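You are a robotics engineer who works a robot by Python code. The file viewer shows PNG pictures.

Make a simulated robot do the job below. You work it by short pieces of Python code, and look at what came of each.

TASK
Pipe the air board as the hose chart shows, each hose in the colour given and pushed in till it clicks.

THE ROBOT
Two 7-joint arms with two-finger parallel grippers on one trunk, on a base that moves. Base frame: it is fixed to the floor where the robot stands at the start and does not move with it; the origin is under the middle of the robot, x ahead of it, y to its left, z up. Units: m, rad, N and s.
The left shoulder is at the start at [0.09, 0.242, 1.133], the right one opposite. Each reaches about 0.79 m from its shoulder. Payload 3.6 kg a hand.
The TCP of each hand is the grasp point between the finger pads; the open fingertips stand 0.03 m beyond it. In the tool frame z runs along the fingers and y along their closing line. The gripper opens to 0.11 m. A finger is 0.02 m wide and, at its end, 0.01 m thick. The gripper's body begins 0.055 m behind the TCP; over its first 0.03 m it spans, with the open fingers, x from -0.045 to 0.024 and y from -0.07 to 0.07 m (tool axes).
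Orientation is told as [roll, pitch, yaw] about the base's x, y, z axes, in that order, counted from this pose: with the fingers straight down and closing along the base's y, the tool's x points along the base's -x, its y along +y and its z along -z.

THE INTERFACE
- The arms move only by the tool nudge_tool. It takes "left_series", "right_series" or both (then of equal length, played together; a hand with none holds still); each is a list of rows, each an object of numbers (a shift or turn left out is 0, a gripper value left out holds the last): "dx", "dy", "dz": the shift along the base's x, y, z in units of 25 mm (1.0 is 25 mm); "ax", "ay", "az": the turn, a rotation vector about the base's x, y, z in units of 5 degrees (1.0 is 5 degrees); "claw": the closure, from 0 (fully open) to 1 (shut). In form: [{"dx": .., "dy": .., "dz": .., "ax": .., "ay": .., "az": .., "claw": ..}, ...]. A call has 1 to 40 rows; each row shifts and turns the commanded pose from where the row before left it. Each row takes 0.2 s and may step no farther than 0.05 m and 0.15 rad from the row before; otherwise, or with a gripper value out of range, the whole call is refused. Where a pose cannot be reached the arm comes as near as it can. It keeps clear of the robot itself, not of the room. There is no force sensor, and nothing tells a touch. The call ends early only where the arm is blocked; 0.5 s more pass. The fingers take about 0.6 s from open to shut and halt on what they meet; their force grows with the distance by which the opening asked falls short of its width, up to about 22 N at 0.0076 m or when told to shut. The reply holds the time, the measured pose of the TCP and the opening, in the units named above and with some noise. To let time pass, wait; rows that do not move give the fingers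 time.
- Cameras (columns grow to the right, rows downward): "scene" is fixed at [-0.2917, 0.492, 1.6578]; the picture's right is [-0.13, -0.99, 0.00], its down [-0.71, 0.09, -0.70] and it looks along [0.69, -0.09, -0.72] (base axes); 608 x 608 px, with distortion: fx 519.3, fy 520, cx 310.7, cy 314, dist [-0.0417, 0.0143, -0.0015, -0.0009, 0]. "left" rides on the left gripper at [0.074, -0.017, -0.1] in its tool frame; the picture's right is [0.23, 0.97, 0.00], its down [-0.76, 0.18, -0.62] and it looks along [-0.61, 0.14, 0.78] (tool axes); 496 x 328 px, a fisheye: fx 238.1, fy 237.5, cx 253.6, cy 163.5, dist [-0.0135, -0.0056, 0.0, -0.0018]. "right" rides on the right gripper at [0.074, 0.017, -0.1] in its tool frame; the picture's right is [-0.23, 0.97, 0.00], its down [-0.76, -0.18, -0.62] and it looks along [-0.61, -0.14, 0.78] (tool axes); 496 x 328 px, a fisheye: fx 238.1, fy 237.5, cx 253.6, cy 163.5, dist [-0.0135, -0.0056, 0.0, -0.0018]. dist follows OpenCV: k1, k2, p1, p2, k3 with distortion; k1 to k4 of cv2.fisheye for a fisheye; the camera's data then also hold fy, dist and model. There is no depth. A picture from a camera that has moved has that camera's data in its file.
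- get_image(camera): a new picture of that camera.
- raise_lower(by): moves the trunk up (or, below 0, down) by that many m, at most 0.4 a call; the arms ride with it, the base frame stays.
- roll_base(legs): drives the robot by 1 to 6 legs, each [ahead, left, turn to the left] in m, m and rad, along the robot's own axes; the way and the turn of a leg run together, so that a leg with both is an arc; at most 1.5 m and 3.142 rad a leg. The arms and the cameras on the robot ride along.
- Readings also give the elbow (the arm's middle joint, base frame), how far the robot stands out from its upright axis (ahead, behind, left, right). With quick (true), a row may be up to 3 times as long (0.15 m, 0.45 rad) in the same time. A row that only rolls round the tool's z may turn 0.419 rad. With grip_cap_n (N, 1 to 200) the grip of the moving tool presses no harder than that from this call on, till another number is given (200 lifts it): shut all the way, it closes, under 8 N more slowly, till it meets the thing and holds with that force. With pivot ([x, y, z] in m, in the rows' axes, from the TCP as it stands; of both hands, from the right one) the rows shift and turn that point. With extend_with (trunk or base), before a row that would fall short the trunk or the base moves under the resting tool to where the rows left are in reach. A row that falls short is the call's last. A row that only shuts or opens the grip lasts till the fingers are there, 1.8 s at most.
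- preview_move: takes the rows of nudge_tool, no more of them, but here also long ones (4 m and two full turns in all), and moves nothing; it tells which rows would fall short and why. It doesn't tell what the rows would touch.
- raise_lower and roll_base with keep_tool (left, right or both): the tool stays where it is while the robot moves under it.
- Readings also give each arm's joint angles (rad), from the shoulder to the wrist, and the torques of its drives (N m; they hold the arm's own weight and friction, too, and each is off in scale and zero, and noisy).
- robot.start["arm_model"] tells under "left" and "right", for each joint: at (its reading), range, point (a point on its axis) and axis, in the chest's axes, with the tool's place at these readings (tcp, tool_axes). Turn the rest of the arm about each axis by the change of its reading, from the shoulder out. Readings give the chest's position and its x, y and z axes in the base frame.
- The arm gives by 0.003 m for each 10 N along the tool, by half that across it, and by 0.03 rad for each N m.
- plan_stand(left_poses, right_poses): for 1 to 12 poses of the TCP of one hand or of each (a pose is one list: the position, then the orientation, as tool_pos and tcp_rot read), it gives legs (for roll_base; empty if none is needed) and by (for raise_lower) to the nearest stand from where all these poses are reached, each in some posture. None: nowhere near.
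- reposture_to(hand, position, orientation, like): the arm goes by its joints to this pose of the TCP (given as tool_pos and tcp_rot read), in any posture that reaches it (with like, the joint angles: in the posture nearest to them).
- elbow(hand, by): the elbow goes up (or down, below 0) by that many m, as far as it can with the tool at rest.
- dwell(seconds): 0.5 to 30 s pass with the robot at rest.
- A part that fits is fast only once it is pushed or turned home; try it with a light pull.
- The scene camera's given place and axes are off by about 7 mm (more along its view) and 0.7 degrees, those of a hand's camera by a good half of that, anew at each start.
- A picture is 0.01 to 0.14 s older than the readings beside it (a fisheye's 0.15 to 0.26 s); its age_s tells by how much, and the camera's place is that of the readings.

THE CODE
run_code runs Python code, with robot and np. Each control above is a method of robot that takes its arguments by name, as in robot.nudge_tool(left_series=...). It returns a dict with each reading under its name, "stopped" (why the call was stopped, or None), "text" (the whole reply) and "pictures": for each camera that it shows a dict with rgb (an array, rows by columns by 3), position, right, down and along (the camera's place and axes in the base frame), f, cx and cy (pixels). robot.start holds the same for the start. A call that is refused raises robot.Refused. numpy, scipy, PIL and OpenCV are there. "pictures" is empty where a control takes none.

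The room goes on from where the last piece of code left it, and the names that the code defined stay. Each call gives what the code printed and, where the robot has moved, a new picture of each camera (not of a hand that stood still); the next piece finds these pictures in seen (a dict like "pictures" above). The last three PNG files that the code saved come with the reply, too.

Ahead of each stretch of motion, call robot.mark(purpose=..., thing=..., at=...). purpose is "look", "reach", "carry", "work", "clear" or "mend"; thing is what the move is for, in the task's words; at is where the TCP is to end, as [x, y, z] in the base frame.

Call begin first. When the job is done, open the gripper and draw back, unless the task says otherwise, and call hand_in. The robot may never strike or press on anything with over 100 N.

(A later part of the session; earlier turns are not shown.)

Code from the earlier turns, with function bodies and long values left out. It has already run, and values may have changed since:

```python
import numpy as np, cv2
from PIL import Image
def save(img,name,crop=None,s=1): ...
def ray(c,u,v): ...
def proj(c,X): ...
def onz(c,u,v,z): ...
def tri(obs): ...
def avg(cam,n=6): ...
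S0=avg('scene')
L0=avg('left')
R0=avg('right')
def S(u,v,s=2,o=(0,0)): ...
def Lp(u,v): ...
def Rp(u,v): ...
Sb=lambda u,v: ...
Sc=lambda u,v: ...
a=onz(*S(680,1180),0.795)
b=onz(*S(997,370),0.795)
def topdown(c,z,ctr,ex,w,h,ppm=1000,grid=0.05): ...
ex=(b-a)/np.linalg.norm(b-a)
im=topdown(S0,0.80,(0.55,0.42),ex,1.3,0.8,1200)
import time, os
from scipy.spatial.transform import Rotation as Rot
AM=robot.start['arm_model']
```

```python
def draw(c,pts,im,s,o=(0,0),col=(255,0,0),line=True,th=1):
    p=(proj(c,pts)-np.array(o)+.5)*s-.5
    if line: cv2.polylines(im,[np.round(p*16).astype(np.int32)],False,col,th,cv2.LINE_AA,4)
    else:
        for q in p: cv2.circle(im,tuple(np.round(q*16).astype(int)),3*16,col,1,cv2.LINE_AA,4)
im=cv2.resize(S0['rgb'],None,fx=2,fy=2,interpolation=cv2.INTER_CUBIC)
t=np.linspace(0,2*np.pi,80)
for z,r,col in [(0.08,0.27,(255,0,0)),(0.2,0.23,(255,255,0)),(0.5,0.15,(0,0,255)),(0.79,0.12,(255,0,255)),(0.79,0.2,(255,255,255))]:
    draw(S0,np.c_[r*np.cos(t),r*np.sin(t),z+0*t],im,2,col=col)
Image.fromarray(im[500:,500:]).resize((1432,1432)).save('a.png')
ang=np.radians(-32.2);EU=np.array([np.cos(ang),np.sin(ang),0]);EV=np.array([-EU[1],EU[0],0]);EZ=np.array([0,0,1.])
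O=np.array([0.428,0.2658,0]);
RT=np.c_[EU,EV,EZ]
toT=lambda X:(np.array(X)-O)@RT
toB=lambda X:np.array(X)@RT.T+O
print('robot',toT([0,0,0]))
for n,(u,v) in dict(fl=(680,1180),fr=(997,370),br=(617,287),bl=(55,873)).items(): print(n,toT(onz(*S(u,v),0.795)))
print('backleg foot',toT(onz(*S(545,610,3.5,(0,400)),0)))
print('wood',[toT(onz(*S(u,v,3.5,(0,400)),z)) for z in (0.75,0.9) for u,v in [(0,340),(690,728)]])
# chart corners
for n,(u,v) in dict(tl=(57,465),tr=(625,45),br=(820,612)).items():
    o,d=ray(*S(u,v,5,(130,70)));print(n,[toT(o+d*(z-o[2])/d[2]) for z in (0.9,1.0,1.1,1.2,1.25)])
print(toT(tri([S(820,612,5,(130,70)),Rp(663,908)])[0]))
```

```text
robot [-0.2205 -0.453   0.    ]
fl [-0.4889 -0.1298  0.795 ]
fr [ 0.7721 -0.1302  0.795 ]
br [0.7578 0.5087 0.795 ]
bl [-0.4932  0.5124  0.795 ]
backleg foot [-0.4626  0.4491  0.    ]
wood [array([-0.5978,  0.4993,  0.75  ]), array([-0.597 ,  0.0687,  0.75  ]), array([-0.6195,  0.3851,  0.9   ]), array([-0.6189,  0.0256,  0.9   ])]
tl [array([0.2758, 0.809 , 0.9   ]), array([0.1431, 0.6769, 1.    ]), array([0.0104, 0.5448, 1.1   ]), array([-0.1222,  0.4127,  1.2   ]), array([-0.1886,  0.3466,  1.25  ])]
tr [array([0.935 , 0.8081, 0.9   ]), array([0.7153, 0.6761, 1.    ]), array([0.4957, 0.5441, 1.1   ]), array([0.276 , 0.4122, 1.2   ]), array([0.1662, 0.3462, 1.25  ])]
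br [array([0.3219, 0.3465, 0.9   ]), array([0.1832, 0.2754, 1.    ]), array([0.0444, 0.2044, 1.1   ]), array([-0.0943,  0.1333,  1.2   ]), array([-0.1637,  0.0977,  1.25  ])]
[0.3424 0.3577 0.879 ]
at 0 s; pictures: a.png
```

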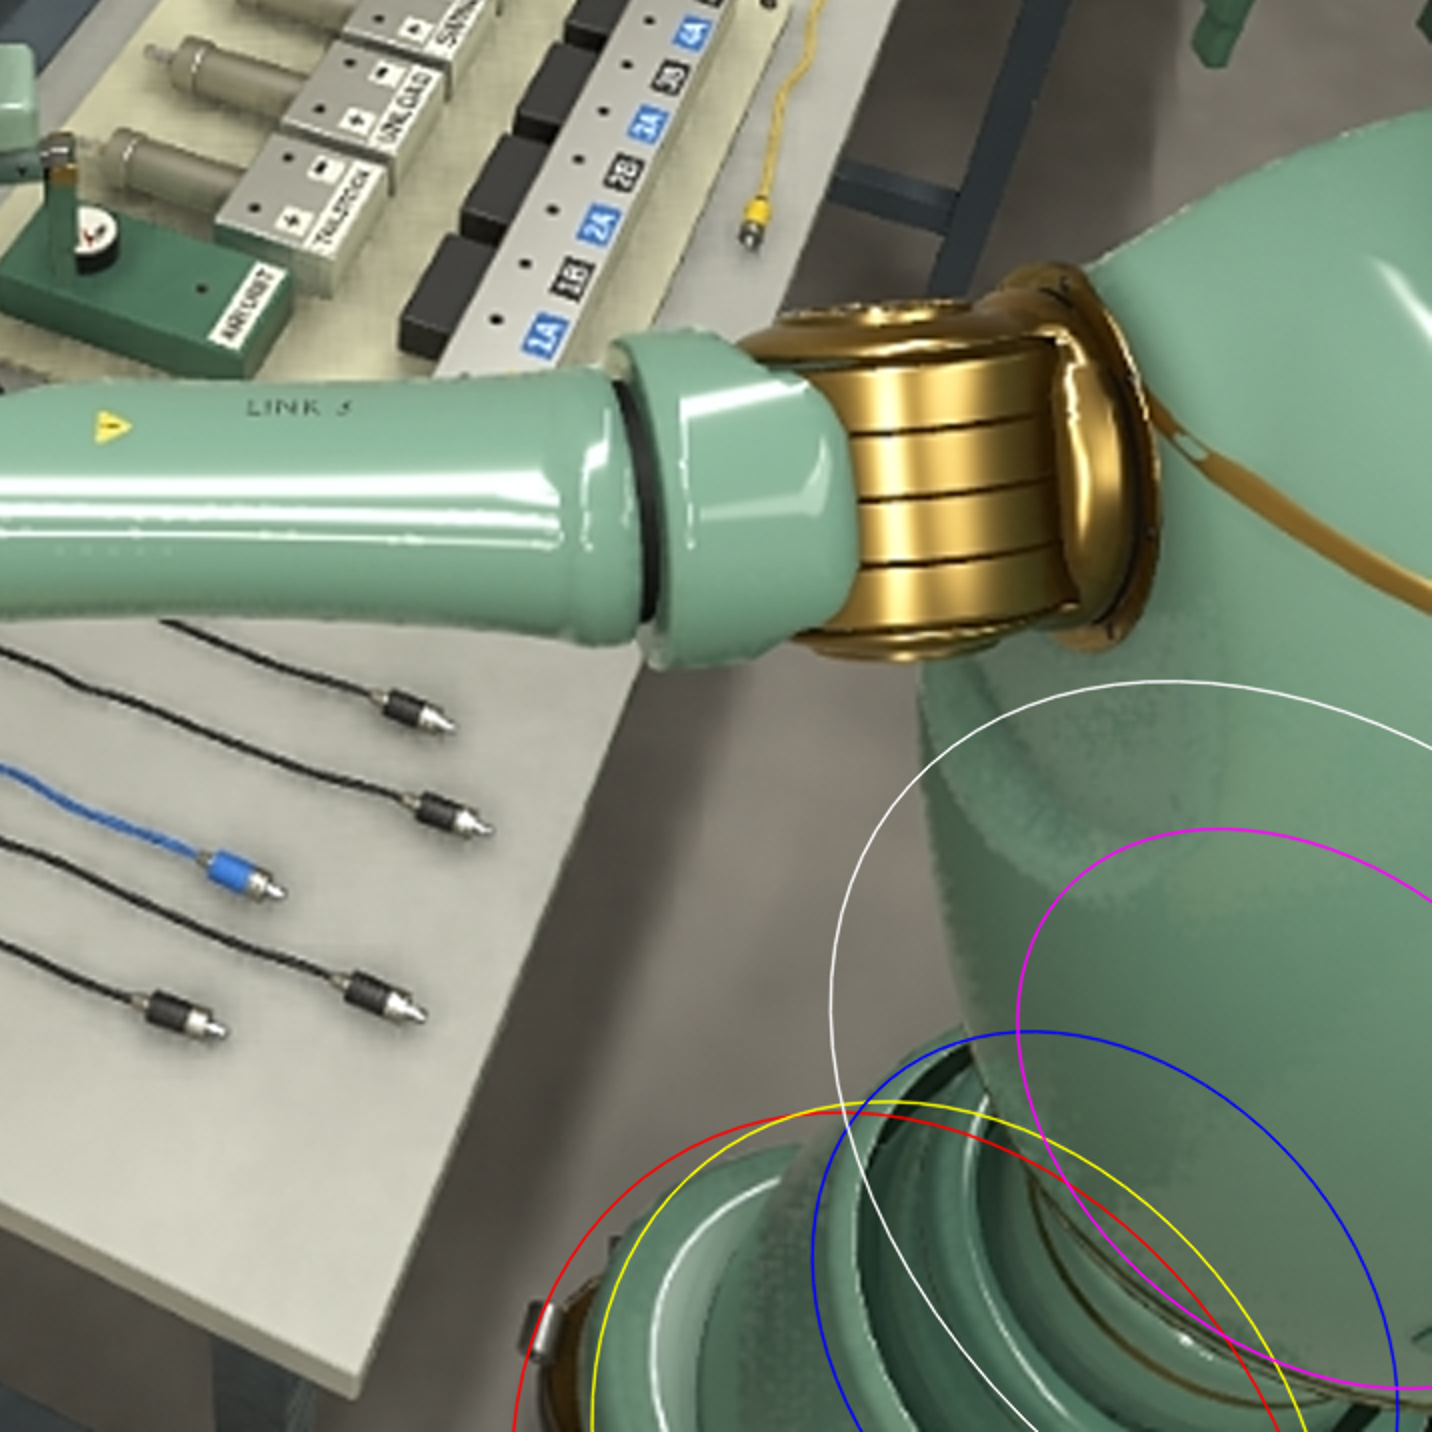

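```python
def rotv(ax,q):
    q=np.asarray(q,float);K=np.array([[0,-ax[2],ax[1]],[ax[2],0,-ax[0]],[-ax[1],ax[0],0]])
    return np.eye(3)+np.sin(q)[...,None,None]*K+(1-np.cos(q))[...,None,None]*(K@K)
ARM={}
for h in AM:
    m=AM[h];ax=np.array(m['axis']);ax/=np.linalg.norm(ax,axis=1)[:,None];p=np.array(m['point'])
    Rt=np.array(m['tool_axes']).T;U,_,Vt=np.linalg.svd(Rt);Rt=U@Vt
    ARM[h]=dict(ax=ax,p=p,at=np.array(m['at']),rg=np.array(m['range']),S=p[1],W=p[5],tcp=np.array(m['tcp']),Rt=Rt,off=Rt.T@(p[5]-np.array(m['tcp'])))
    print(ARM[h]['off'])
def fk(h,q):
    A=ARM[h];R=np.eye(3);t=np.zeros(3);pts=[]
    for i in range(7):
        pts.append(R@A['p'][i]+t)
        Ri=rotv(A['ax'][i],q[i]-A['at'][i]);t=R@(A['p'][i]-Ri@A['p'][i])+t;R=R@Ri
    return R@A['tcp']+t,R@A['Rt'],np.array(pts)
def sp1(ax,p,q):
    p=p-(p@ax)[...,None]*ax;q=q-(q@ax)[...,None]*ax
    return np.arctan2(np.cross(p,q)@ax,(p*q).sum(-1))
def sp2(a1,a2,p,q,sg):
    c=a1@a2;al=(c*(p@a2)-(q@a1))/(c*c-1);be=(c*(q@a1)-(p@a2))/(c*c-1);n=np.cross(a1,a2)
    g2=((p*p).sum(-1)-al**2-be**2-2*al*be*c)/(n@n);ok=g2>=0
    z=al[...,None]*a1+be[...,None]*a2+(sg*np.sqrt(np.maximum(g2,0)))[...,None]*n
    return sp1(a1,z,q),sp1(a2,p,z),ok
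def wrapq(q,rg):
    mid=rg.mean(1);return (q-mid+np.pi)%(2*np.pi)-np.pi+mid
def ik(h,p,R,n=61):
    """p,R in chest frame -> all solutions (q, elbow, margin)"""
    A=ARM[h];ax=A['ax'];W=p+R@A['off'];d=np.linalg.norm(W-A['S'])
    if 'tab' not in A:
        q4=np.linspace(0.035,2.513,400);w=rotv(ax[3],q4-A['at'][3])@(A['W']-A['p'][3])+A['p'][3]
        dd=np.linalg.norm(w-A['S'],axis=1);i=np.argmax(dd);A['tab']=(dd[i:][::-1],q4[i:][::-1])
    dd,q4=A['tab']
    if d>dd[-1] or d<dd[0]: return np.zeros((0,7)),np.zeros((0,3)),np.zeros(0),d
    q4=np.interp(d,dd,q4);R4=rotv(ax[3],q4-A['at'][3]);w=R4@(A['W']-A['p'][3])+A['p'][3]-A['S']
    q3=np.linspace(-2.56,2.56,n);R3=rotv(ax[2],q3-A['at'][2]);w3=R3@w;out=[];el=[]
    for s1 in (1,-1):
        d1,d2,ok=sp2(ax[0],ax[1],w3,np.broadcast_to(W-A['S'],w3.shape),s1)
        R123=rotv(ax[0],d1)@rotv(ax[1],d2)@R3;Rw=np.swapaxes(R123@R4,1,2)@R@A['Rt'].T
        E=R123@(A['p'][3]-A['S'])+A['S']
        for s2 in (1,-1):
            d5,d6,ok2=sp2(ax[4],ax[5],np.broadcast_to(ax[6],w3.shape),Rw@ax[6],s2)
            R7=np.swapaxes(rotv(ax[4],d5)@rotv(ax[5],d6),1,2)@Rw
            x=np.cross(ax[6],[1,.3,.2]);d7=sp1(ax[6],np.broadcast_to(x,w3.shape),R7@x)
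            q=np.c_[d1,d2,q3-A['at'][2],0*q3+q4-A['at'][3],d5,d6,d7]+A['at']
            m=ok&ok2;out.append(wrapq(q,A['rg'])[m]);el.append(E[m])
    q=np.vstack(out);el=np.vstack(el);mg=np.minimum(q-A['rg'][:,0],A['rg'][:,1]-q).min(1)
    m=mg>0;return q[m],el[m],mg[m],d
st=robot.start
Cp=np.array(st['chest position']);CR=np.array(st['chest axes']).T
for h in ARM:
    p,R,pts=fk(h,np.array(st[h+'_joint angles']));print(Cp+CR@p,Cp+CR@pts[3],ARM[h].get('tab'))
    q,el,mg,d=ik(h,p,R);i=np.argmin(np.abs(q-st[h+'_joint angles']).sum(1));print(q[i],len(q),d,np.abs(fk(h,q[i])[0]-p).max(),ARM[h]['tab'][0][[0,-1]],ARM[h]['tab'][1][[0,-1]])
r=robot.preview_move(left_series=[dict(dx=8,dy=-6,dz=18)]);print(r['text'],r.keys())
r=robot.plan_stand(left_poses=[[0.6,0.5,1.6,0,0,0]]);print(r)
```

```text
[ 0.0001  0.     -0.19  ]
[-0.0001  0.0001 -0.19  ]
[0.4259 0.5559 0.9428] [0.1365 0.5522 1.1182] None
[ 0.9368  1.4879 -0.6827  1.607   2.1705 -1.9964  0.7481] 140 0.4588827348540603 3.026014632492857e-06 [0.2421 0.6029] [2.513  0.1965]
[ 0.4192 -0.1299  1.0257] [ 0.3502 -0.409   1.1813] None
[ 1.9053  0.6574 -1.4507  2.072  -2.0898  2.094  -2.4201] 50 0.35658704807887626 7.699998947896525e-07 [0.242  0.6029] [2.513  0.1965]
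left hand would fall short: row 1 (row 1: joint 5 at its end (1 is at the shoulder); short by 0.222 m and 0.0 rad; no clear posture reaches the last pose from here; it does with the base 0.1 m ahead and 0.0 to the left and the trunk moved by 0.3; with extend_with the robot looks for a place from which the rows are in reach) dict_keys(['stopped', 'text', 'left hand would fall short', 'pictures'])
{'stopped': None, 'text': 'legs: [[0.225, 0.075, 0.0]]\nby: 0.4', 'legs': [[0.225, 0.075, 0.0]], 'by': 0.4, 'pictures': {}}
at 0 s; pictures: scene
```

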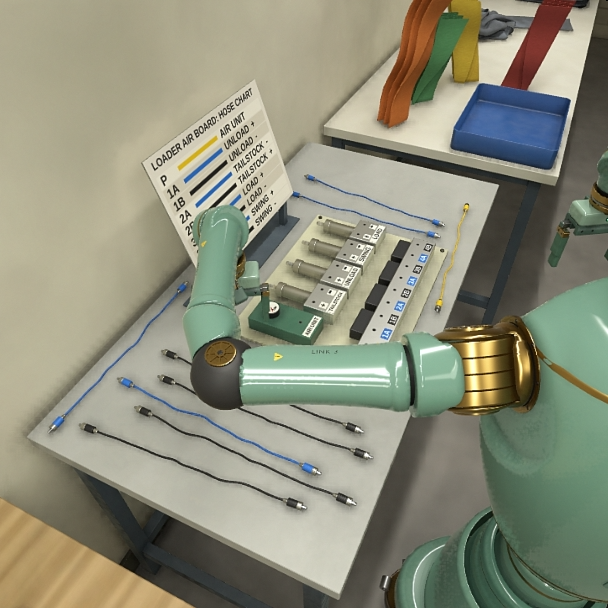

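```python
d2r=np.radians
def hv(a): return np.array([np.cos(d2r(a)),np.sin(d2r(a)),0.])
DN=np.array([0,0,-1.])
def toolR(a,n,th):
    z=np.cos(d2r(th))*a-np.sin(d2r(th))*n;x=np.sin(d2r(th))*a+np.cos(d2r(th))*n
    return np.c_[x,np.cross(z,x),z]
def chestT(b,dz=0,pitch=11.3):
    Rz=rotv([0,0,1],d2r(b[2]));return np.array([b[0],b[1],0])+Rz@np.array([0.362*np.sin(d2r(pitch)),0,1.138+dz]),Rz@rotv([0,1,0],d2r(pitch))
def feas(h,pc,R,C):
    p=pc-R@np.array([0,0,0.025]);q,el,mg,d=ik(h,C[1].T@(p-C[0]),C[1].T@R)
    if len(q)==0: return None,d
    elw=el@C[1].T+C[0];sg=1 if h=='left' else -1
    m=(elw[:,2]>0.93)&(sg*el[:,1]>0.2)
    if not m.any(): return None,d
    return (q[m],elw[m],mg[m]),d
def cell(h,pc,R,C):
    s,d=feas(h,pc,R,C)
    if s is None: return '  --  ' if d<0.603 else ' far  '
    q,el,mg=s;f=lambda m:('%d'%min(9,int(mg[m].max()*10)) if m.any() else '.')
    return ' %s%s/%02d'%(f(q[:,5]<0),f(q[:,5]>0),int(d*100))
for dz,pt in [(0,11.3),(0.12,11.3),(0.25,11.3),(0.12,0),(0.25,0)]:
  print('dz',dz,pt)
  C=chestT((0,-0.34,90),dz,pt)
  for h in ['left']:
    for name,v in [('far',0.153),('near',0)]:
      for u in (-0.15,0,0.15):
        print(h,name,'u%.2f'%u,''.join(cell(h,np.array([u,v,0.865]),toolR(DN,hv(a),40),C) for a in range(0,360,30)))
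    for name,v in [('pickfar',0.4),('picknear',-0.03)]:
      for u in (-0.3,-0.15,0,0.15):
        print(h,name,'u%.2f'%u,''.join(cell(h,np.array([u,v,0.802]),toolR(hv(a),EZ,40),C) for a in range(0,360,30)))
print(' '*14,''.join('%6d'%a for a in range(0,360,30)))
```

```text
dz 0 11.3
left far u-0.15  44/47 14/52 .4/55 .6/55 18/53 49/48 77/41 44/35 20/30 21/29 .2/34 23/40
left far u0.00   --   far   far    --   35/56 68/49 77/42 44/37 40/34 53/37 .1/43  --  
left far u0.15  far   far   far   far   far   33/55 55/48 54/44 30/44  --    --   far  
left near u-0.15  44/35 26/39 16/41 16/41 35/38 33/33 11/27  --    --    --    --   22/29
left near u0.00   --    --   03/49 16/46 47/42 44/35 11/29  --    --   11/28  --    --  
left near u0.15   --   far    --    --    --   55/43 54/37 30/34  --    --    --    --  
left pickfar u-0.30  far   far   49/56 91/52 82/54 far   far   far   far   far   far   far  
left pickfar u-0.15  far   22/60 48/54 71/53 53/57 far   far   far   far   far   far   far  
left pickfar u0.00  far   far   55/56  --   far   far   far   far   far   far   far   far  
left pickfar u0.15  far   far   far   far   far   far   far   far   far   far   far   far  
left picknear u-0.30  44/36 22/31 00/25  --    --   0./25 21/31 43/36 22/41 11/43 12/43 26/41
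left picknear u-0.15  22/30 00/24  --    --    --   2./33 33/38 22/42 10/44 12/44 36/41 44/36
left picknear u0.00  22/30 00/25 00/26  --    --    --    --    --    --   24/49 58/44 55/37
left picknear u0.15  52/37 30/34  --    --    --    --   far   far   far    --   33/51 56/43
dz 0.12 11.3
left far u-0.15  44/51 44/56 34/59 45/59 57/56 79/52 99/46 64/40 4./36 42/35 65/39 33/45
left far u0.00   --   far   far   far    --   67/53 98/47 72/42 61/40 64/42 34/47  --  
left far u0.15  far   far   far   far   far    --   44/52 52/48 3./48  --    --   far  
left near u-0.15  53/40 55/44 46/46 48/45 67/43 55/39 33/33 11/28 00/26 00/26 22/30 31/35
left near u0.00   --    --    --   55/50 77/46 66/40 44/35 20/31 22/31 44/34 00/40  --  
left near u0.15  far   far   far    --    --   55/47 63/42 50/39 33/41  --    --    --  
left pickfar u-0.30  far   far   far   62/58 44/59 far   far   far   far   far   far   far  
left pickfar u-0.15  far   far   44/59 51/58 far   far   far   far   far   far   far   far  
left pickfar u0.00  far   far   far   far   far   far   far   far   far   far   far   far  
left pickfar u0.15  far   far   far   far   far   far   far   far   far   far   far   far  
left picknear u-0.30  78/44 66/39 44/35 33/32 33/32 44/35 33/39 52/44 52/48 41/50 41/50 54/48
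left picknear u-0.15  55/39 44/34 33/32 33/33 44/36 44/41 32/46 52/49 41/51 41/50 65/47 88/43
left picknear u0.00  55/39 43/35 44/36 66/40 33/45  --    --    --    --   42/55 67/50 88/44
left picknear u0.15  52/44 61/42 44/44  --    --   far   far   far   far   far    --   55/50
dz 0.25 11.3
left far u-0.15   --   far   far   far   far   55/59 99/53 97/48 81/45 82/45 75/48 44/53
left far u0.00  far   far   far   far   far   far   77/54 82/50 7./48 54/50  --   far  
left far u0.15  far   far   far   far   far   far    --    --    --    --   far   far  
left near u-0.15  52/49 54/52 66/53 77/53 89/51 99/47 77/43 63/39 54/37 55/38 66/41 45/45
left near u0.00   --    --    --    --   66/54 88/49 85/44 71/41 63/41 66/44 34/48  --  
left near u0.15  far   far   far   far   far   33/54 53/50 5./48 33/49  --    --   far  
left pickfar u-0.30  far   far   far   far   far   far   far   far   far   far   far   far  
left pickfar u-0.15  far   far   far   far   far   far   far   far   far   far   far   far  
left pickfar u0.00  far   far   far   far   far   far   far   far   far   far   far   far  
left pickfar u0.15  far   far   far   far   far   far   far   far   far   far   far   far  
left picknear u-0.30  84/54 88/50 97/47 88/45 88/45 88/47 66/50 74/54 73/57 54/59 54/59 74/57
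left picknear u-0.15  99/50 99/46 88/45 88/45 77/48 55/52 33/55  --    --   43/59 73/57 85/53
left picknear u0.00  99/50 96/47 77/47 55/50  --   far   far   far   far   far   32/59 77/54
left picknear u0.15  44/54 44/52  --    --   far   far   far   far   far   far   far    --  
dz 0.12 0
left far u-0.15  01/57 far   far   far   far   55/58 99/52 96/46 70/42 61/41 75/45 44/51
left far u0.00  far   far   far   far   far    --   77/53 83/48 70/45 53/47  --    --  
left far u0.15  far   far   far   far   far   far    --   41/53  --    --   far   far  
left near u-0.15  53/45 55/49 36/52 38/52 59/49 78/45 66/39 33/34 20/30 22/30 33/34 42/40
left near u0.00   --    --    --   33/56 66/52 88/46 66/40 40/36 42/34 55/37 22/43  --  
left near u0.15  far   far   far   far    --   44/52 54/46 5./43 32/44  --    --   far  
left pickfar u-0.30  far   far   far   far   far   far   far   far   far   far   far   far  
left pickfar u-0.15  far   far   far   far   far   far   far   far   far   far   far   far  
left pickfar u0.00  far   far   far   far   far   far   far   far   far   far   far   far  
left pickfar u0.15  far   far   far   far   far   far   far   far   far   far   far   far  
left picknear u-0.30  78/48 77/43 55/37 44/34 44/35 55/38 44/44 53/49 54/53 43/55 42/55 53/52
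left picknear u-0.15  77/43 55/38 44/35 44/35 55/39 44/44 42/50 43/54 43/56 41/56 52/53 77/49
left picknear u0.00  68/43 52/39 54/38 66/41 33/47  --    --   far   far   far   54/56 88/50
left picknear u0.15  46/48 50/45 44/46  --    --   far   far   far   far   far   far   44/54
dz 0.25 0
left far u-0.15  far   far   far   far   far   far   44/59 99/54 90/50 81/49 64/52 32/58
left far u0.00  far   far   far   far   far   far   far   66/55 6./53 43/54  --   far  
left far u0.15  far   far   far   far   far   far   far   far    --   far   far   far  
left near u-0.15  43/53 43/57 44/59 55/58 77/56 99/53 99/48 84/43 62/41 64/41 77/44 45/48
left near u0.00  far   far   far   far   33/59 66/54 88/49 81/45 81/44 65/46 33/51  --  
left near u0.15  far   far   far   far   far    --   44/54 4./51  --    --   far   far  
left pickfar u-0.30  far   far   far   far   far   far   far   far   far   far   far   far  
left pickfar u-0.15  far   far   far   far   far   far   far   far   far   far   far   far  
left pickfar u0.00  far   far   far   far   far   far   far   far   far   far   far   far  
left pickfar u0.15  far   far   far   far   far   far   far   far   far   far   far   far  
left picknear u-0.30  73/57 98/53 98/49 98/46 98/47 87/50 76/54 54/58 far   far   far   far  
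left picknear u-0.15  88/53 99/49 98/47 98/47 66/50 44/54  --   far   far   far   far   63/58
left picknear u0.00  77/53 86/50 76/49 55/52  --   far   far   far   far   far   far   55/59
left picknear u0.15   --   43/55  --   far   far   far   far   far   far   far   far   far  
                    0    30    60    90   120   150   180   210   240   270   300   330
at 0 s; pictures: none, as the robot has not moved
```

```python
R0t=np.diag([-1.,1,-1])
def rpy(R): return Rot.from_matrix(R@R0t.T).as_euler('xyz')
def Rof(e): return Rot.from_euler('xyz',e).as_matrix()@R0t
Rf=toolR(np.array([1.,0,0]),EZ,20)
for z in (0.9,1.0,1.1,1.2,1.3,1.4,1.5,1.6):
    out=[]
    for x in (0.74,0.78,0.82,0.86,0.9,0.94,1.0):
        r=robot.plan_stand(left_poses=[[x,0.242,z,*map(float,rpy(Rf))]])
        out.append((r.get('legs'),r.get('by')))
    print(z,out)
```

```text
0.9 [([], -0.1), ([], -0.1), ([], -0.2), ([[0.075, 0.0, 0.0]], -0.1), ([[0.075, 0.0, 0.0]], -0.2), ([[0.15, 0.0, 0.0]], -0.1), ([[0.225, 0.0, 0.0]], -0.1)]
1.0 [([], 0.0), ([], -0.1), ([[0.075, 0.0, 0.0]], 0.0), ([[0.075, 0.0, 0.0]], -0.1), ([[0.15, 0.0, 0.0]], 0.0), ([[0.15, 0.0, 0.0]], -0.1), ([[0.225, 0.0, 0.0]], -0.1)]
1.1 [([], 0.0), ([[0.075, 0.0, 0.0]], 0.0), ([[0.075, 0.0, 0.0]], 0.0), ([[0.15, 0.0, 0.0]], 0.0), ([[0.15, 0.0, 0.0]], 0.0), ([[0.225, 0.0, 0.0]], 0.0), ([[0.225, 0.0, 0.0]], -0.1)]
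1.2 [([], 0.0), ([[0.075, 0.0, 0.0]], 0.0), ([[0.15, 0.0, 0.0]], 0.0), ([[0.15, 0.0, 0.0]], 0.0), ([[0.225, 0.0, 0.0]], 0.0), ([[0.225, 0.0, 0.0]], 0.0), ([[0.3, 0.0, 0.0]], 0.0)]
1.3 [([[0.075, 0.0, 0.0]], 0.0), ([[0.15, 0.0, 0.0]], 0.0), ([[0.15, 0.0, 0.0]], 0.0), ([[0.225, 0.0, 0.0]], 0.0), ([[0.225, 0.0, 0.0]], 0.0), ([[0.3, 0.0, 0.0]], 0.0), ([[0.3, 0.0, 0.0]], 0.1)]
1.4 [([[0.15, 0.0, 0.0]], 0.0), ([[0.15, 0.0, 0.0]], 0.1), ([[0.225, 0.0, 0.0]], 0.0), ([[0.225, 0.0, 0.0]], 0.1), ([[0.3, 0.0, 0.0]], 0.0), ([[0.3, 0.0, 0.0]], 0.1), ([[0.375, 0.0, 0.0]], 0.0)]
1.5 [([[0.15, 0.0, 0.0]], 0.1), ([[0.15, 0.0, 0.0]], 0.2), ([[0.15, 0.0, 0.0]], 0.3), ([[0.225, 0.0, 0.0]], 0.2), ([[0.3, 0.0, 0.0]], 0.2), ([[0.3, 0.0, 0.0]], 0.2), ([[0.375, 0.0, 0.0]], 0.2)]
1.6 [([[0.075, 0.0, 0.0]], 0.4), ([[0.15, 0.0, 0.0]], 0.3), ([[0.225, 0.0, 0.0]], 0.3), ([[0.3, 0.0, 0.0]], 0.2), ([[0.3, 0.0, 0.0]], 0.3), ([[0.375, 0.0, 0.0]], 0.2), ([[0.375, 0.0, 0.0]], 0.3)]
at 0 s; pictures: scene
```

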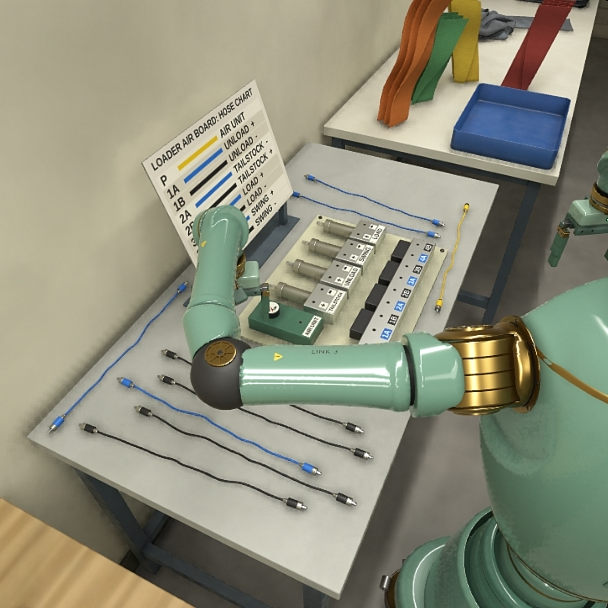

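```python
ex0=(b-a)/np.linalg.norm(b-a);ey0=np.array([-ex0[1],ex0[0],0])
td=lambda u,v:toT(np.array([0.55,0.42,0.80])+ex0*(u-780)/1200+ey0*(480-v)/1200)
PL={k:[td(*p) for p in v] for k,v in dict(k1=[(501,257),(497,760)],k2=[(430,298),(444,802)],b=[(380,211),(364,714)],k3=[(331,301),(331,806)],k4=[(238,217),(279,719)],bb=[(222,140),(722,138)],r1=[(1298,226),(1277,724)],r2=[(1424,224),(1349,721)],y=[(980,834),(1477,795)]).items()}
for k,v in PL.items(): print(k,v)
def pitch_of(dz): return max(0,11.3-55*dz)
def score(h,pc,R,C,br=None):
    s,d=feas(h,pc,R,C)
    if s is None: return -1,d
    q,el,mg=s
    if br is not None:
        m=q[:,5]*br>0
        if not m.any(): return -1,d
        mg=mg[m]
    return min(mg.max(),(0.603-d)*15),d
for k in ['k1','b','k4']:
  for mode in (0,1):
    res=[]
    hf,hn=('left','right') if mode==0 else ('right','left')
    for dz in (0,0.06,0.12):
      for psi in range(60,131,10):
        for bu in np.arange(-0.45,0.01,0.05):
            bv=-0.33 if bu>-0.27 else -0.38
            C=chestT((bu,bv,psi),dz,pitch_of(dz))
            s1,d1=score(hf,PL[k][0],toolR(hv(90),EZ,42),C)
            if s1<0: continue
            s2,d2=score(hn,PL[k][1],toolR(hv(270),EZ,45),C)
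            res.append((round(min(s1,s2),2),dz,psi,round(bu,2),round(s1,2),round(d1,3),round(s2,2),round(d2,3)))
    res.sort(reverse=True);print(k,hf,'takes far');[print('  ',tuple(map(float,r))) for r in res[:3]]
```

```text
k1 [array([-0.2114,  0.3814,  0.8   ]), array([-0.2148, -0.0378,  0.8   ])]
k2 [array([-0.2705,  0.3473,  0.8   ]), array([-0.259 , -0.0727,  0.8   ])]
b [array([-0.3122,  0.4198,  0.8   ]), array([-0.3257,  0.0006,  0.8   ])]
k3 [array([-0.3531,  0.3448,  0.8   ]), array([-0.3532, -0.076 ,  0.8   ])]
k4 [array([-0.4305,  0.4148,  0.8   ]), array([-0.3965, -0.0035,  0.8   ])]
bb [array([-0.4438,  0.479 ,  0.8   ]), array([-0.0272,  0.4805,  0.8   ])]
r1 [array([0.4528, 0.407 , 0.8   ]), array([ 0.4352, -0.008 ,  0.8   ])]
r2 [array([0.5578, 0.4086, 0.8   ]), array([ 0.4952, -0.0055,  0.8   ])]
y [array([ 0.1876, -0.0996,  0.8   ]), array([ 0.6018, -0.0672,  0.8   ])]
k1 left takes far
   (0.47, 0.0, 90.0, -0.2, 0.47, 0.55, 0.56, 0.474)
   (0.45, 0.0, 100.0, -0.1, 0.45, 0.558, 0.48, 0.496)
   (0.43, 0.0, 80.0, -0.25, 0.61, 0.531, 0.43, 0.489)
k1 right takes far
   (0.49, 0.0, 90.0, -0.25, 0.55, 0.539, 0.49, 0.485)
   (0.42, 0.0, 100.0, -0.15, 0.54, 0.542, 0.42, 0.476)
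   (0.4, 0.0, 100.0, -0.2, 0.7, 0.518, 0.4, 0.498)
b left takes far
   (-1.0, 0.12, 80.0, -0.0, 0.11, 0.595, -1.0, 0.805)
   (-1.0, 0.12, 80.0, -0.05, 0.19, 0.591, -1.0, 0.77)
   (-1.0, 0.12, 80.0, -0.1, 0.2, 0.59, -1.0, 0.737)
b right takes far
   (0.25, 0.0, 100.0, -0.25, 0.44, 0.573, 0.25, 0.505)
   (0.13, 0.0, 110.0, -0.15, 0.25, 0.586, 0.13, 0.521)
   (0.11, 0.0, 110.0, -0.2, 0.61, 0.557, 0.11, 0.531)
k4 left takes far
   (-1.0, 0.12, 80.0, -0.1, 0.13, 0.594, -1.0, 0.782)
   (-1.0, 0.12, 80.0, -0.15, 0.23, 0.588, -1.0, 0.748)
   (-1.0, 0.12, 80.0, -0.2, 0.26, 0.585, -1.0, 0.716)
k4 right takes far
   (-1.0, 0.12, 130.0, -0.25, 0.01, 0.603, -1.0, 0.673)
   (-1.0, 0.12, 130.0, -0.35, 0.2, 0.59, -1.0, 0.734)
   (-1.0, 0.12, 130.0, -0.4, 0.47, 0.572, -1.0, 0.747)
at 0 s; pictures: none, as the robot has not moved
```

```python
L=[robot.get_image(camera='left') for _ in range(12)]
print(L[0].keys())
print(np.std([l['pictures']['left']['position'] for l in L],0),np.std([l['pictures']['left']['along'] for l in L],0),np.mean([l['pictures']['left']['position'] for l in L],0))
print(np.std([l['pictures']['left']['rgb'].astype(float) for l in L],0).mean())
print([l['pictures']['left']['position'] for l in L[:4]])
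pf=np.array([0.253,0.153,0.865]);pn=np.array([0.322,0,0.865])
res=[]
for dz in (0,0.06):
  for psi in (60,75,90):
    for bv in (-0.34,-0.38,-0.42):
      for bu in np.arange(0.0,0.41,0.05):
        C=chestT((bu,bv,psi),dz,pitch_of(dz))
        s1,d1=score('left',pf,toolR(DN,hv(145),42),C,-1)
        if s1<0: continue
        R=toolR(DN,hv(285),42)
        s2,d2=score('right',pn,R,C,1)
        w=pn-R[:,2]*0.215;cl=np.linalg.norm((w-C[0])[:2])
        if cl>0.25: res.append((round(min(s1,s2),2),dz,psi,round(bu,2),bv,round(s1,2),round(d1,3),round(s2,2),round(d2,3),round(cl,2)))
res.sort(reverse=True);[print('  ',tuple(map(float,r))) for r in res[:14]]
print(toT(onz(*S(770,1165),0.05))-toT([0,0,0]),onz(*S(770,1165),0.05))
```

```text
dict_keys(['stopped', 'text', 'taken', 'pictures'])
[0. 0. 0.] [0. 0. 0.] [0.351  0.5371 1.042 ]
4.744207599315665
[array([0.351 , 0.5371, 1.042 ]), array([0.351 , 0.5371, 1.042 ]), array([0.351 , 0.5371, 1.042 ]), array([0.351 , 0.5371, 1.042 ])]
   (0.28, 0.0, 60.0, 0.0, -0.42, 0.69, 0.557, 0.28, 0.358, 0.39)
   (0.2, 0.0, 60.0, 0.0, -0.38, 0.79, 0.525, 0.2, 0.322, 0.37)
   (0.17, 0.06, 60.0, 0.0, -0.42, 0.17, 0.592, 0.23, 0.399, 0.41)
   (0.14, 0.06, 60.0, 0.0, -0.38, 0.64, 0.56, 0.14, 0.365, 0.39)
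   (0.14, 0.0, 60.0, 0.05, -0.42, 0.79, 0.532, 0.14, 0.346, 0.35)
   (0.13, 0.06, 75.0, 0.25, -0.42, 0.62, 0.562, 0.13, 0.355, 0.25)
   (0.13, 0.0, 60.0, 0.0, -0.34, 0.83, 0.494, 0.13, 0.287, 0.35)
   (0.08, 0.06, 60.0, 0.0, -0.34, 0.78, 0.53, 0.08, 0.333, 0.37)
   (0.07, 0.06, 60.0, 0.05, -0.42, 0.54, 0.567, 0.07, 0.387, 0.37)
   (0.05, 0.0, 60.0, 0.1, -0.42, 0.76, 0.51, 0.05, 0.342, 0.31)
   (0.04, 0.06, 75.0, 0.2, -0.42, 0.45, 0.573, 0.04, 0.338, 0.27)
   (0.04, 0.06, 75.0, 0.1, -0.34, 0.67, 0.539, 0.04, 0.26, 0.29)
   (0.04, 0.06, 75.0, 0.05, -0.34, 0.52, 0.564, 0.04, 0.266, 0.33)
   (0.04, 0.0, 60.0, 0.05, -0.38, 0.83, 0.498, 0.04, 0.309, 0.33)
[0.0127 0.2663 0.05  ] [0.1527 0.2186 0.05  ]
at 0 s; pictures: none, as the robot has not moved
```

```python
for b_,dz in [((0.05,-0.40,60),0),((0.0,-0.38,55),0),((0.2,-0.42,75),0),((0.28,-0.44,90),0),((0.05,-0.38,60),0.08),((0.15,-0.40,70),0.08)]:
    C=chestT(b_,dz,pitch_of(dz));print(b_,dz)
    print('  L',''.join(cell('left',pf,toolR(DN,hv(a),42),C) for a in range(105,200,15)))
    print('  R',''.join(cell('right',pn,toolR(DN,hv(a),42),C) for a in range(225,350,15)))
C=chestT((0.05,-0.40,60),0)
for a_ in (255,285):
    s,d=feas('right',pn,toolR(DN,hv(a_),42),C)
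    for q,e,m in zip(*s): print(a_,q,e,round(m,2))
rr=[robot.dwell(seconds=0.5) for _ in range(4)]
for r in rr: print(r['left_tool_pos'],r['left_tcp_rot'],r['right_tool_pos'],r['robot x, y, heading'],r['left_joint angles'],r['chest position'],r['left_joint torques'])
print(robot.get_image(camera='left')['pictures']['left']['position'])
```

```text
(0.05, -0.4, 60) 0
  L  far   57/57 79/53 89/50 98/46 74/43 64/40
  R  12/36 33/34 31/32 2./31 30/32 44/34 55/37 66/41 88/44
(0.0, -0.38, 55) 0
  L  44/59 68/56 79/52 99/49 87/45 73/42 64/40
  R  43/36 32/33 3./32 3./32 32/34 43/36 66/40 77/43 79/47
(0.2, -0.42, 75) 0
  L  far   45/59 58/56 79/52 89/48 88/45 74/42
  R  1./39 01/35 33/32 22/30 2./29 2./29 22/31 33/34 55/37
(0.28, -0.44, 90) 0
  L  far   far   far   45/59 67/55 88/51 97/48
  R  30/40 10/36 .2/33 22/30 11/28 1./28 1./28 22/30 33/33
(0.05, -0.38, 60) 0.08
  L  far   far   77/57 89/53 99/50 95/46 84/44
  R  55/40 54/37 41/36 4./35 4./36 53/38 65/41 88/44 89/48
(0.15, -0.4, 70) 0.08
  L  far   far   66/58 78/55 99/51 98/48 84/45
  R  33/41 55/38 44/36 42/34 3./34 4./35 52/37 65/40 77/43
255 [ 2.2748  0.0192 -2.4747  2.2039  0.8981 -1.1153  2.7115] [ 0.436  -0.191   1.2661] 0.09
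255 [ 2.1877  0.1205 -2.3893  2.2039  0.946  -1.214   2.6031] [ 0.4666 -0.1976  1.2423] 0.18
255 [ 2.1008  0.2047 -2.304   2.2039  0.9795 -1.305   2.5141] [ 0.4906 -0.205   1.2173] 0.26
255 [ 2.0142  0.2743 -2.2187  2.2039  1.003  -1.3884  2.4384] [ 0.5091 -0.2129  1.1922] 0.31
255 [ 1.9277  0.3314 -2.1333  2.2039  1.0194 -1.465   2.3719] [ 0.523  -0.2209  1.1674] 0.31
255 [ 1.8414  0.3778 -2.048   2.2039  1.0304 -1.5356  2.312 ] [ 0.5331 -0.229   1.1431] 0.31
255 [ 1.7551  0.4148 -1.9627  2.2039  1.0371 -1.6011  2.2566] [ 0.5401 -0.237   1.1196] 0.31
255 [ 1.6689  0.4433 -1.8773  2.2039  1.0403 -1.6621  2.2042] [ 0.5443 -0.245   1.0967] 0.31
255 [ 1.5828  0.4643 -1.792   2.2039  1.0405 -1.7193  2.1537] [ 0.5462 -0.2528  1.0745] 0.31
255 [ 1.4967  0.4781 -1.7067  2.2039  1.0378 -1.7732  2.1042] [ 0.5459 -0.2606  1.0529] 0.31
255 [ 1.4105  0.4852 -1.6213  2.2039  1.0324 -1.8241  2.0546] [ 0.5436 -0.2684  1.0318] 0.31
255 [ 1.3245  0.4858 -1.536   2.2039  1.0242 -1.8725  2.0041] [ 0.5393 -0.2761  1.0112] 0.31
255 [ 1.2384  0.4799 -1.4507  2.2039  1.0128 -1.9184  1.9518] [ 0.5331 -0.2838  0.9909] 0.31
255 [ 1.1522  0.4673 -1.3653  2.2039  0.9981 -1.9619  1.8967] [ 0.5248 -0.2915  0.971 ] 0.31
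255 [ 1.0661  0.4477 -1.28    2.2039  0.9792 -2.0028  1.8377] [ 0.5144 -0.2992  0.9515] 0.31
255 [ 0.9799  0.4206 -1.1947  2.2039  0.9555 -2.0407  1.7732] [ 0.5016 -0.3069  0.9322] 0.31
255 [ 2.2748  0.0192 -2.4747  2.2039 -2.8483  1.1153 -1.0348] [ 0.436  -0.191   1.2661] 0.01
255 [ 1.1522  0.4673 -1.3653  2.2039  2.8561  1.9619 -2.5284] [ 0.5248 -0.2915  0.971 ] 0.01
255 [ 1.0661  0.4477 -1.28    2.2039  2.7942  2.0028 -2.6305] [ 0.5144 -0.2992  0.9515] 0.07
255 [ 0.9799  0.4206 -1.1947  2.2039  2.7294  2.0407 -2.736 ] [ 0.5016 -0.3069  0.9322] 0.13
285 [ 2.2636  0.265  -2.56    2.1883  0.3328 -0.6492  2.267 ] [ 0.5018 -0.2336  1.2583] 0.01
285 [ 2.1973  0.3528 -2.4747  2.1883  0.4658 -0.68    2.0672] [ 0.5238 -0.2448  1.2381] 0.09
285 [ 2.1282  0.4272 -2.3893  2.1883  0.575  -0.7211  1.9041] [ 0.5411 -0.2553  1.2176] 0.18
285 [ 2.0571  0.4898 -2.304   2.1883  0.6631 -0.7677  1.7713] [ 0.5546 -0.2651  1.1972] 0.26
285 [ 1.9843  0.5421 -2.2187  2.1883  0.734  -0.8168  1.6622] [ 0.5649 -0.2741  1.1773] 0.33
285 [ 1.9103  0.5854 -2.1333  2.1883  0.7917 -0.8665  1.5712] [ 0.5725 -0.2824  1.1579] 0.33
285 [ 1.8354  0.6207 -2.048   2.1883  0.8392 -0.9161  1.4937] [ 0.5779 -0.2901  1.1392] 0.33
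285 [ 1.7597  0.649  -1.9627  2.1883  0.8788 -0.9652  1.4267] [ 0.5816 -0.2973  1.1212] 0.33
285 [ 1.6835  0.671  -1.8773  2.1883  0.9123 -1.0136  1.3674] [ 0.5836 -0.304   1.1036] 0.33
285 [ 1.6068  0.6871 -1.792   2.1883  0.941  -1.0616  1.3142] [ 0.5842 -0.3102  1.0866] 0.33
285 [ 1.5299  0.6978 -1.7067  2.1883  0.9659 -1.1092  1.2656] [ 0.5836 -0.3161  1.0699] 0.33
285 [ 1.4528  0.7033 -1.6213  2.1883  0.9878 -1.1568  1.2204] [ 0.5819 -0.3217  1.0535] 0.33
285 [ 1.3757  0.7038 -1.536   2.1883  1.007  -1.2046  1.1778] [ 0.5789 -0.327   1.0373] 0.33
285 [ 1.2985  0.6992 -1.4507  2.1883  1.0242 -1.2531  1.137 ] [ 0.5748 -0.3321  1.0211] 0.33
285 [ 1.2216  0.6895 -1.3653  2.1883  1.0394 -1.3025  1.0973] [ 0.5695 -0.3369  1.005 ] 0.33
285 [ 1.1449  0.6744 -1.28    2.1883  1.053  -1.3533  1.0581] [ 0.5628 -0.3416  0.9889] 0.33
285 [ 1.0685  0.6535 -1.1947  2.1883  1.065  -1.406   1.0189] [ 0.5547 -0.346   0.9726] 0.33
285 [ 0.9927  0.6265 -1.1093  2.1883  1.0755 -1.4609  0.9791] [ 0.5449 -0.3501  0.9561] 0.33
285 [ 0.9177  0.5925 -1.024   2.1883  1.0843 -1.5186  0.938 ] [ 0.5332 -0.354   0.9395] 0.33
285 [ 1.9843  0.5421 -2.2187  2.1883 -2.8339  0.8168 -1.9057] [ 0.5649 -0.2741  1.1773] 0.03
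285 [ 1.9103  0.5854 -2.1333  2.1883 -2.8047  0.8666 -2.0252] [ 0.5725 -0.2824  1.1579] 0.06
285 [ 1.8354  0.6207 -2.048   2.1883 -2.7861  0.9162 -2.1314] [ 0.5779 -0.2901  1.1392] 0.08
285 [ 1.7597  0.649  -1.9627  2.1883 -2.7755  0.9652 -2.2275] [ 0.5816 -0.2973  1.1212] 0.09
285 [ 1.6835  0.671  -1.8773  2.1883 -2.7711  1.0137 -2.3159] [ 0.5836 -0.304   1.1036] 0.09
285 [ 1.6068  0.6871 -1.792   2.1883 -2.7718  1.0616 -2.3985] [ 0.5842 -0.3102  1.0866] 0.09
285 [ 1.5299  0.6978 -1.7067  2.1883 -2.7767  1.1093 -2.4769] [ 0.5836 -0.3161  1.0699] 0.09
285 [ 1.4528  0.7033 -1.6213  2.1883 -2.7852  1.1568 -2.5525] [ 0.5819 -0.3217  1.0535] 0.08
285 [ 1.3757  0.7038 -1.536   2.1883 -2.7971  1.2047 -2.6263] [ 0.5789 -0.327   1.0373] 0.07
285 [ 1.2985  0.6992 -1.4507  2.1883 -2.8122  1.2531 -2.6994] [ 0.5748 -0.3321  1.0211] 0.05
285 [ 1.2216  0.6895 -1.3653  2.1883 -2.8307  1.3026 -2.7728] [ 0.5695 -0.3369  1.005 ] 0.03
285 [ 1.1449  0.6744 -1.28    2.1883 -2.8526  1.3534 -2.8475] [ 0.5628 -0.3416  0.9889] 0.01
[0.427, 0.555, 0.9398] [-0.001, -0.001, 0.0] [0.42, -0.1301, 1.0234] [-0.0005, -0.0016, -0.001] [0.967, 1.491, -0.719, 1.607, 2.171, -1.99, 0.745] [0.0711, 0.0012, 1.138] [8.0, 9.97, 7.53, 0.62, 0.12, 0.01, 0.01]
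[0.427, 0.555, 0.9398] [-0.001, -0.001, 0.0] [0.42, -0.1301, 1.0234] [-0.0005, -0.0016, -0.001] [0.967, 1.491, -0.719, 1.607, 2.171, -1.99, 0.745] [0.0711, 0.0012, 1.138] [7.82, 10.11, 7.63, 0.65, 0.14, 0.0, 0.01]
[0.427, 0.555, 0.9398] [-0.001, -0.001, 0.0] [0.42, -0.1301, 1.0234] [-0.0005, -0.0016, -0.001] [0.969, 1.491, -0.719, 1.607, 2.171, -1.99, 0.745] [0.0711, 0.0012, 1.138] [7.71, 10.04, 7.55, 0.65, 0.14, 0.0, 0.01]
[0.427, 0.555, 0.9398] [-0.001, -0.001, 0.0] [0.42, -0.13, 1.0234] [-0.0005, -0.0016, -0.001] [0.969, 1.491, -0.719, 1.607, 2.171, -1.99, 0.745] [0.0711, 0.0012, 1.138] [7.73, 10.0, 7.58, 0.54, 0.12, 0.0, 0.0]
[0.351  0.5371 1.042 ]
at 2 s; pictures: scene
```

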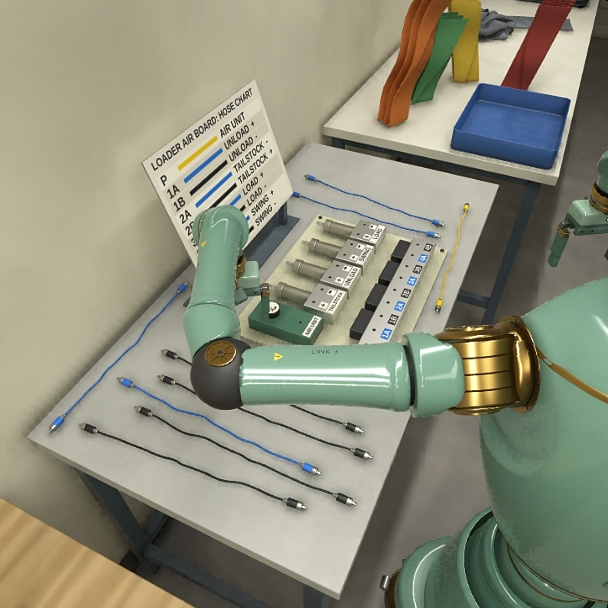

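```python
from scipy.spatial.transform import Slerp
ST=dict(rr[-1])
GP=np.array([0,0,0.025])   # grasp point in the tool frame
def upd(r):
    for k,v in r.items():
        if k not in('pictures',): ST[k]=v
    if r.get('stopped'): print('STOPPED:',r['stopped'])
    for k in r:
        if 'short' in k or 'block' in k: print(k,r[k])
    return r
def poseT(h,s=None):
    s=s or ST;return toT(s[h+'_tool_pos']),RT.T@Rof(s[h+'_tcp_rot'])
def gpose(h):
    p,R=poseT(h);return p+R@GP,R
def baseT(s=None):
    s=s or ST;x,y,t=s['robot x, y, heading'];p=toT([x,y,0]);return np.array([p[0],p[1],np.degrees(t-ang)])
def chestNow():
    return toT(ST['chest position']),RT.T@np.array(ST['chest axes']).T
def legto(b1,b0=None):
    b0=baseT() if b0 is None else np.array(b0,float);d=rotv([0,0,1],-d2r(b0[2]))[:2,:2]@(np.array(b1[:2])-b0[:2]);t=d2r(b1[2]-b0[2])
    if abs(t)>1e-6:
        V=np.array([[np.sin(t),-(1-np.cos(t))],[1-np.cos(t),np.sin(t)]])/t;d=np.linalg.solve(V,d)
    return [float(d[0]),float(d[1]),float(t)]
def track(h,poses,chests,q0,verbose=True):
    q=np.array(q0);out=[]
    for (pc,R),C in zip(poses,chests):
        p=pc-R@GP;Q,el,mg,d=ik(h,C[1].T@(p-C[0]),C[1].T@R,121)
        m=Q[:,5]*q[5]>0 if len(Q) else []
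        if not np.any(m): out.append(None);continue
        Q,el,mg=Q[m],el[m],mg[m]
        i=np.argmin(((Q-q)**2).sum(1)+8*np.maximum(0,0.35-mg)**2);q=Q[i];out.append((q,C[1]@el[i]+C[0],mg[i],d))
    if verbose:
        for o in out: print('   ',None if o is None else (np.round(o[0],2),np.round(o[1],2),round(float(o[2]),2),round(float(o[3]),3)))
    return out
def interp(P0,P1,n):
    sl=Slerp([0,1],Rot.from_matrix([P0[1],P1[1]]))
    return [(P0[0]+(P1[0]-P0[0])*t,sl(t).as_matrix()) for t in np.linspace(0,1,n+1)[1:]]
res=[]
for psi in range(70,111,10):
  for bu in np.arange(-0.32,-0.1,0.03):
    for dz in (0,0.05):
      C=chestT((bu,-0.34,psi),dz,pitch_of(dz))
      s1,d1=score('left',PL['k1'][0],toolR(hv(90),EZ,38),C,-1);s2,d2=score('right',PL['k1'][1],toolR(hv(270),EZ,45),C,1)
      res.append((round(min(s1,s2),2),dz,psi,round(bu,2),round(s1,2),round(d1,3),round(s2,2),round(d2,3)))
res.sort(reverse=True);[print('  ',tuple(map(float,r))) for r in res[:10]]
s,d=feas('right',PL['k1'][1],toolR(hv(270),EZ,45),chestT((-0.23,-0.34,90)))
for q,e,m in zip(*s): print(q,e,round(m,2))
```

```text
(0.45, 0.0, 90.0, -0.17, 0.55, 0.543, 0.45, 0.498)
   (0.45, 0.0, 90.0, -0.2, 0.45, 0.554, 0.55, 0.482)
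   (0.4, 0.0, 100.0, -0.11, 0.4, 0.565, 0.51, 0.495)
   (0.39, 0.0, 80.0, -0.26, 0.57, 0.54, 0.39, 0.493)
   (0.38, 0.05, 90.0, -0.17, 0.38, 0.578, 0.39, 0.531)
   (0.38, 0.0, 80.0, -0.23, 0.67, 0.526, 0.38, 0.506)
   (0.37, 0.0, 80.0, -0.29, 0.46, 0.556, 0.37, 0.481)
   (0.25, 0.05, 80.0, -0.26, 0.42, 0.575, 0.25, 0.526)
   (0.14, 0.0, 70.0, -0.32, 0.67, 0.531, 0.14, 0.511)
   (-1.0, 0.05, 110.0, -0.11, -1.0, 0.638, 0.7, 0.49)
[ 1.7314  0.1163 -2.1333  1.5685  2.7946 -1.4749  1.5178] [0.0236 0.062  1.1076] 0.07
[ 1.6689  0.1518 -2.048   1.5685  2.7344 -1.5464  1.6004] [0.0334 0.0595 1.0903] 0.13
[ 1.6052  0.181  -1.9627  1.5685  2.684  -1.6222  1.6786] [0.0415 0.0558 1.073 ] 0.18
[ 1.5404  0.2042 -1.8773  1.5685  2.6423 -1.7018  1.7534] [0.0479 0.0512 1.0558] 0.22
[ 1.4749  0.2215 -1.792   1.5685  2.6086 -1.7851  1.8262] [0.0526 0.0456 1.0387] 0.25
[ 1.4089  0.2331 -1.7067  1.5685  2.5825 -1.8723  1.8979] [0.0558 0.0391 1.0218] 0.28
[ 1.3426  0.2391 -1.6213  1.5685  2.5638 -1.9639  1.97  ] [0.0575 0.0319 1.0053] 0.3
[ 1.2762  0.2396 -1.536   1.5685  2.5528 -2.061   2.044 ] [0.0576 0.0238 0.989 ] 0.31
[ 1.2099  0.2346 -1.4507  1.5685  2.5505 -2.1648  2.1219] [0.0563 0.0151 0.9732] 0.31
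[ 1.1438  0.224  -1.3653  1.5685  2.5589 -2.2778  2.2066] [0.0534 0.0056 0.9578] 0.3
[ 1.0782  0.2078 -1.28    1.5685  2.5819 -2.4039  2.3029] [ 0.0489 -0.0046  0.943 ] 0.28
[ 1.9078 -0.0298 -2.3893  1.5685 -0.8193  1.2965 -2.6305] [-0.0173  0.0611  1.1568] 0.18
[ 1.8513  0.0257 -2.304   1.5685 -0.9527  1.3485 -2.5663] [-0.0018  0.0629  1.1411] 0.26
[ 1.7923  0.0744 -2.2187  1.5685 -1.0795  1.4086 -2.5154] [0.0119 0.0632 1.1246] 0.35
[ 1.7314  0.1163 -2.1333  1.5685 -1.2001  1.475  -2.4768] [0.0236 0.062  1.1076] 0.43
[ 1.6689  0.1518 -2.048   1.5685 -1.3155  1.5465 -2.4495] [0.0334 0.0595 1.0903] 0.52
[ 1.6052  0.181  -1.9627  1.5685 -1.4271  1.6222 -2.4324] [0.0415 0.0558 1.073 ] 0.57
[ 1.5404  0.2042 -1.8773  1.5685 -1.5361  1.7018 -2.4249] [0.0479 0.0512 1.0558] 0.58
[ 1.4749  0.2215 -1.792   1.5685 -1.6441  1.7851 -2.4265] [0.0526 0.0456 1.0387] 0.58
[ 1.4089  0.2331 -1.7067  1.5685 -1.7526  1.8723 -2.4372] [0.0558 0.0391 1.0218] 0.56
[ 1.3426  0.2391 -1.6213  1.5685 -1.8635  1.964  -2.4573] [0.0575 0.0319 1.0053] 0.54
[ 1.2762  0.2396 -1.536   1.5685 -1.9789  2.061  -2.4878] [0.0576 0.0238 0.989 ] 0.51
[ 1.2099  0.2346 -1.4507  1.5685 -2.1016  2.1649 -2.5302] [0.0563 0.0151 0.9732] 0.47
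[ 1.1438  0.224  -1.3653  1.5685 -2.2352  2.2778 -2.5875] [0.0534 0.0056 0.9578] 0.41
[ 1.0782  0.2078 -1.28    1.5685 -2.3855  2.404  -2.6646] [ 0.0489 -0.0046  0.943 ] 0.34
at 2 s; pictures: none, as the robot has not moved
```

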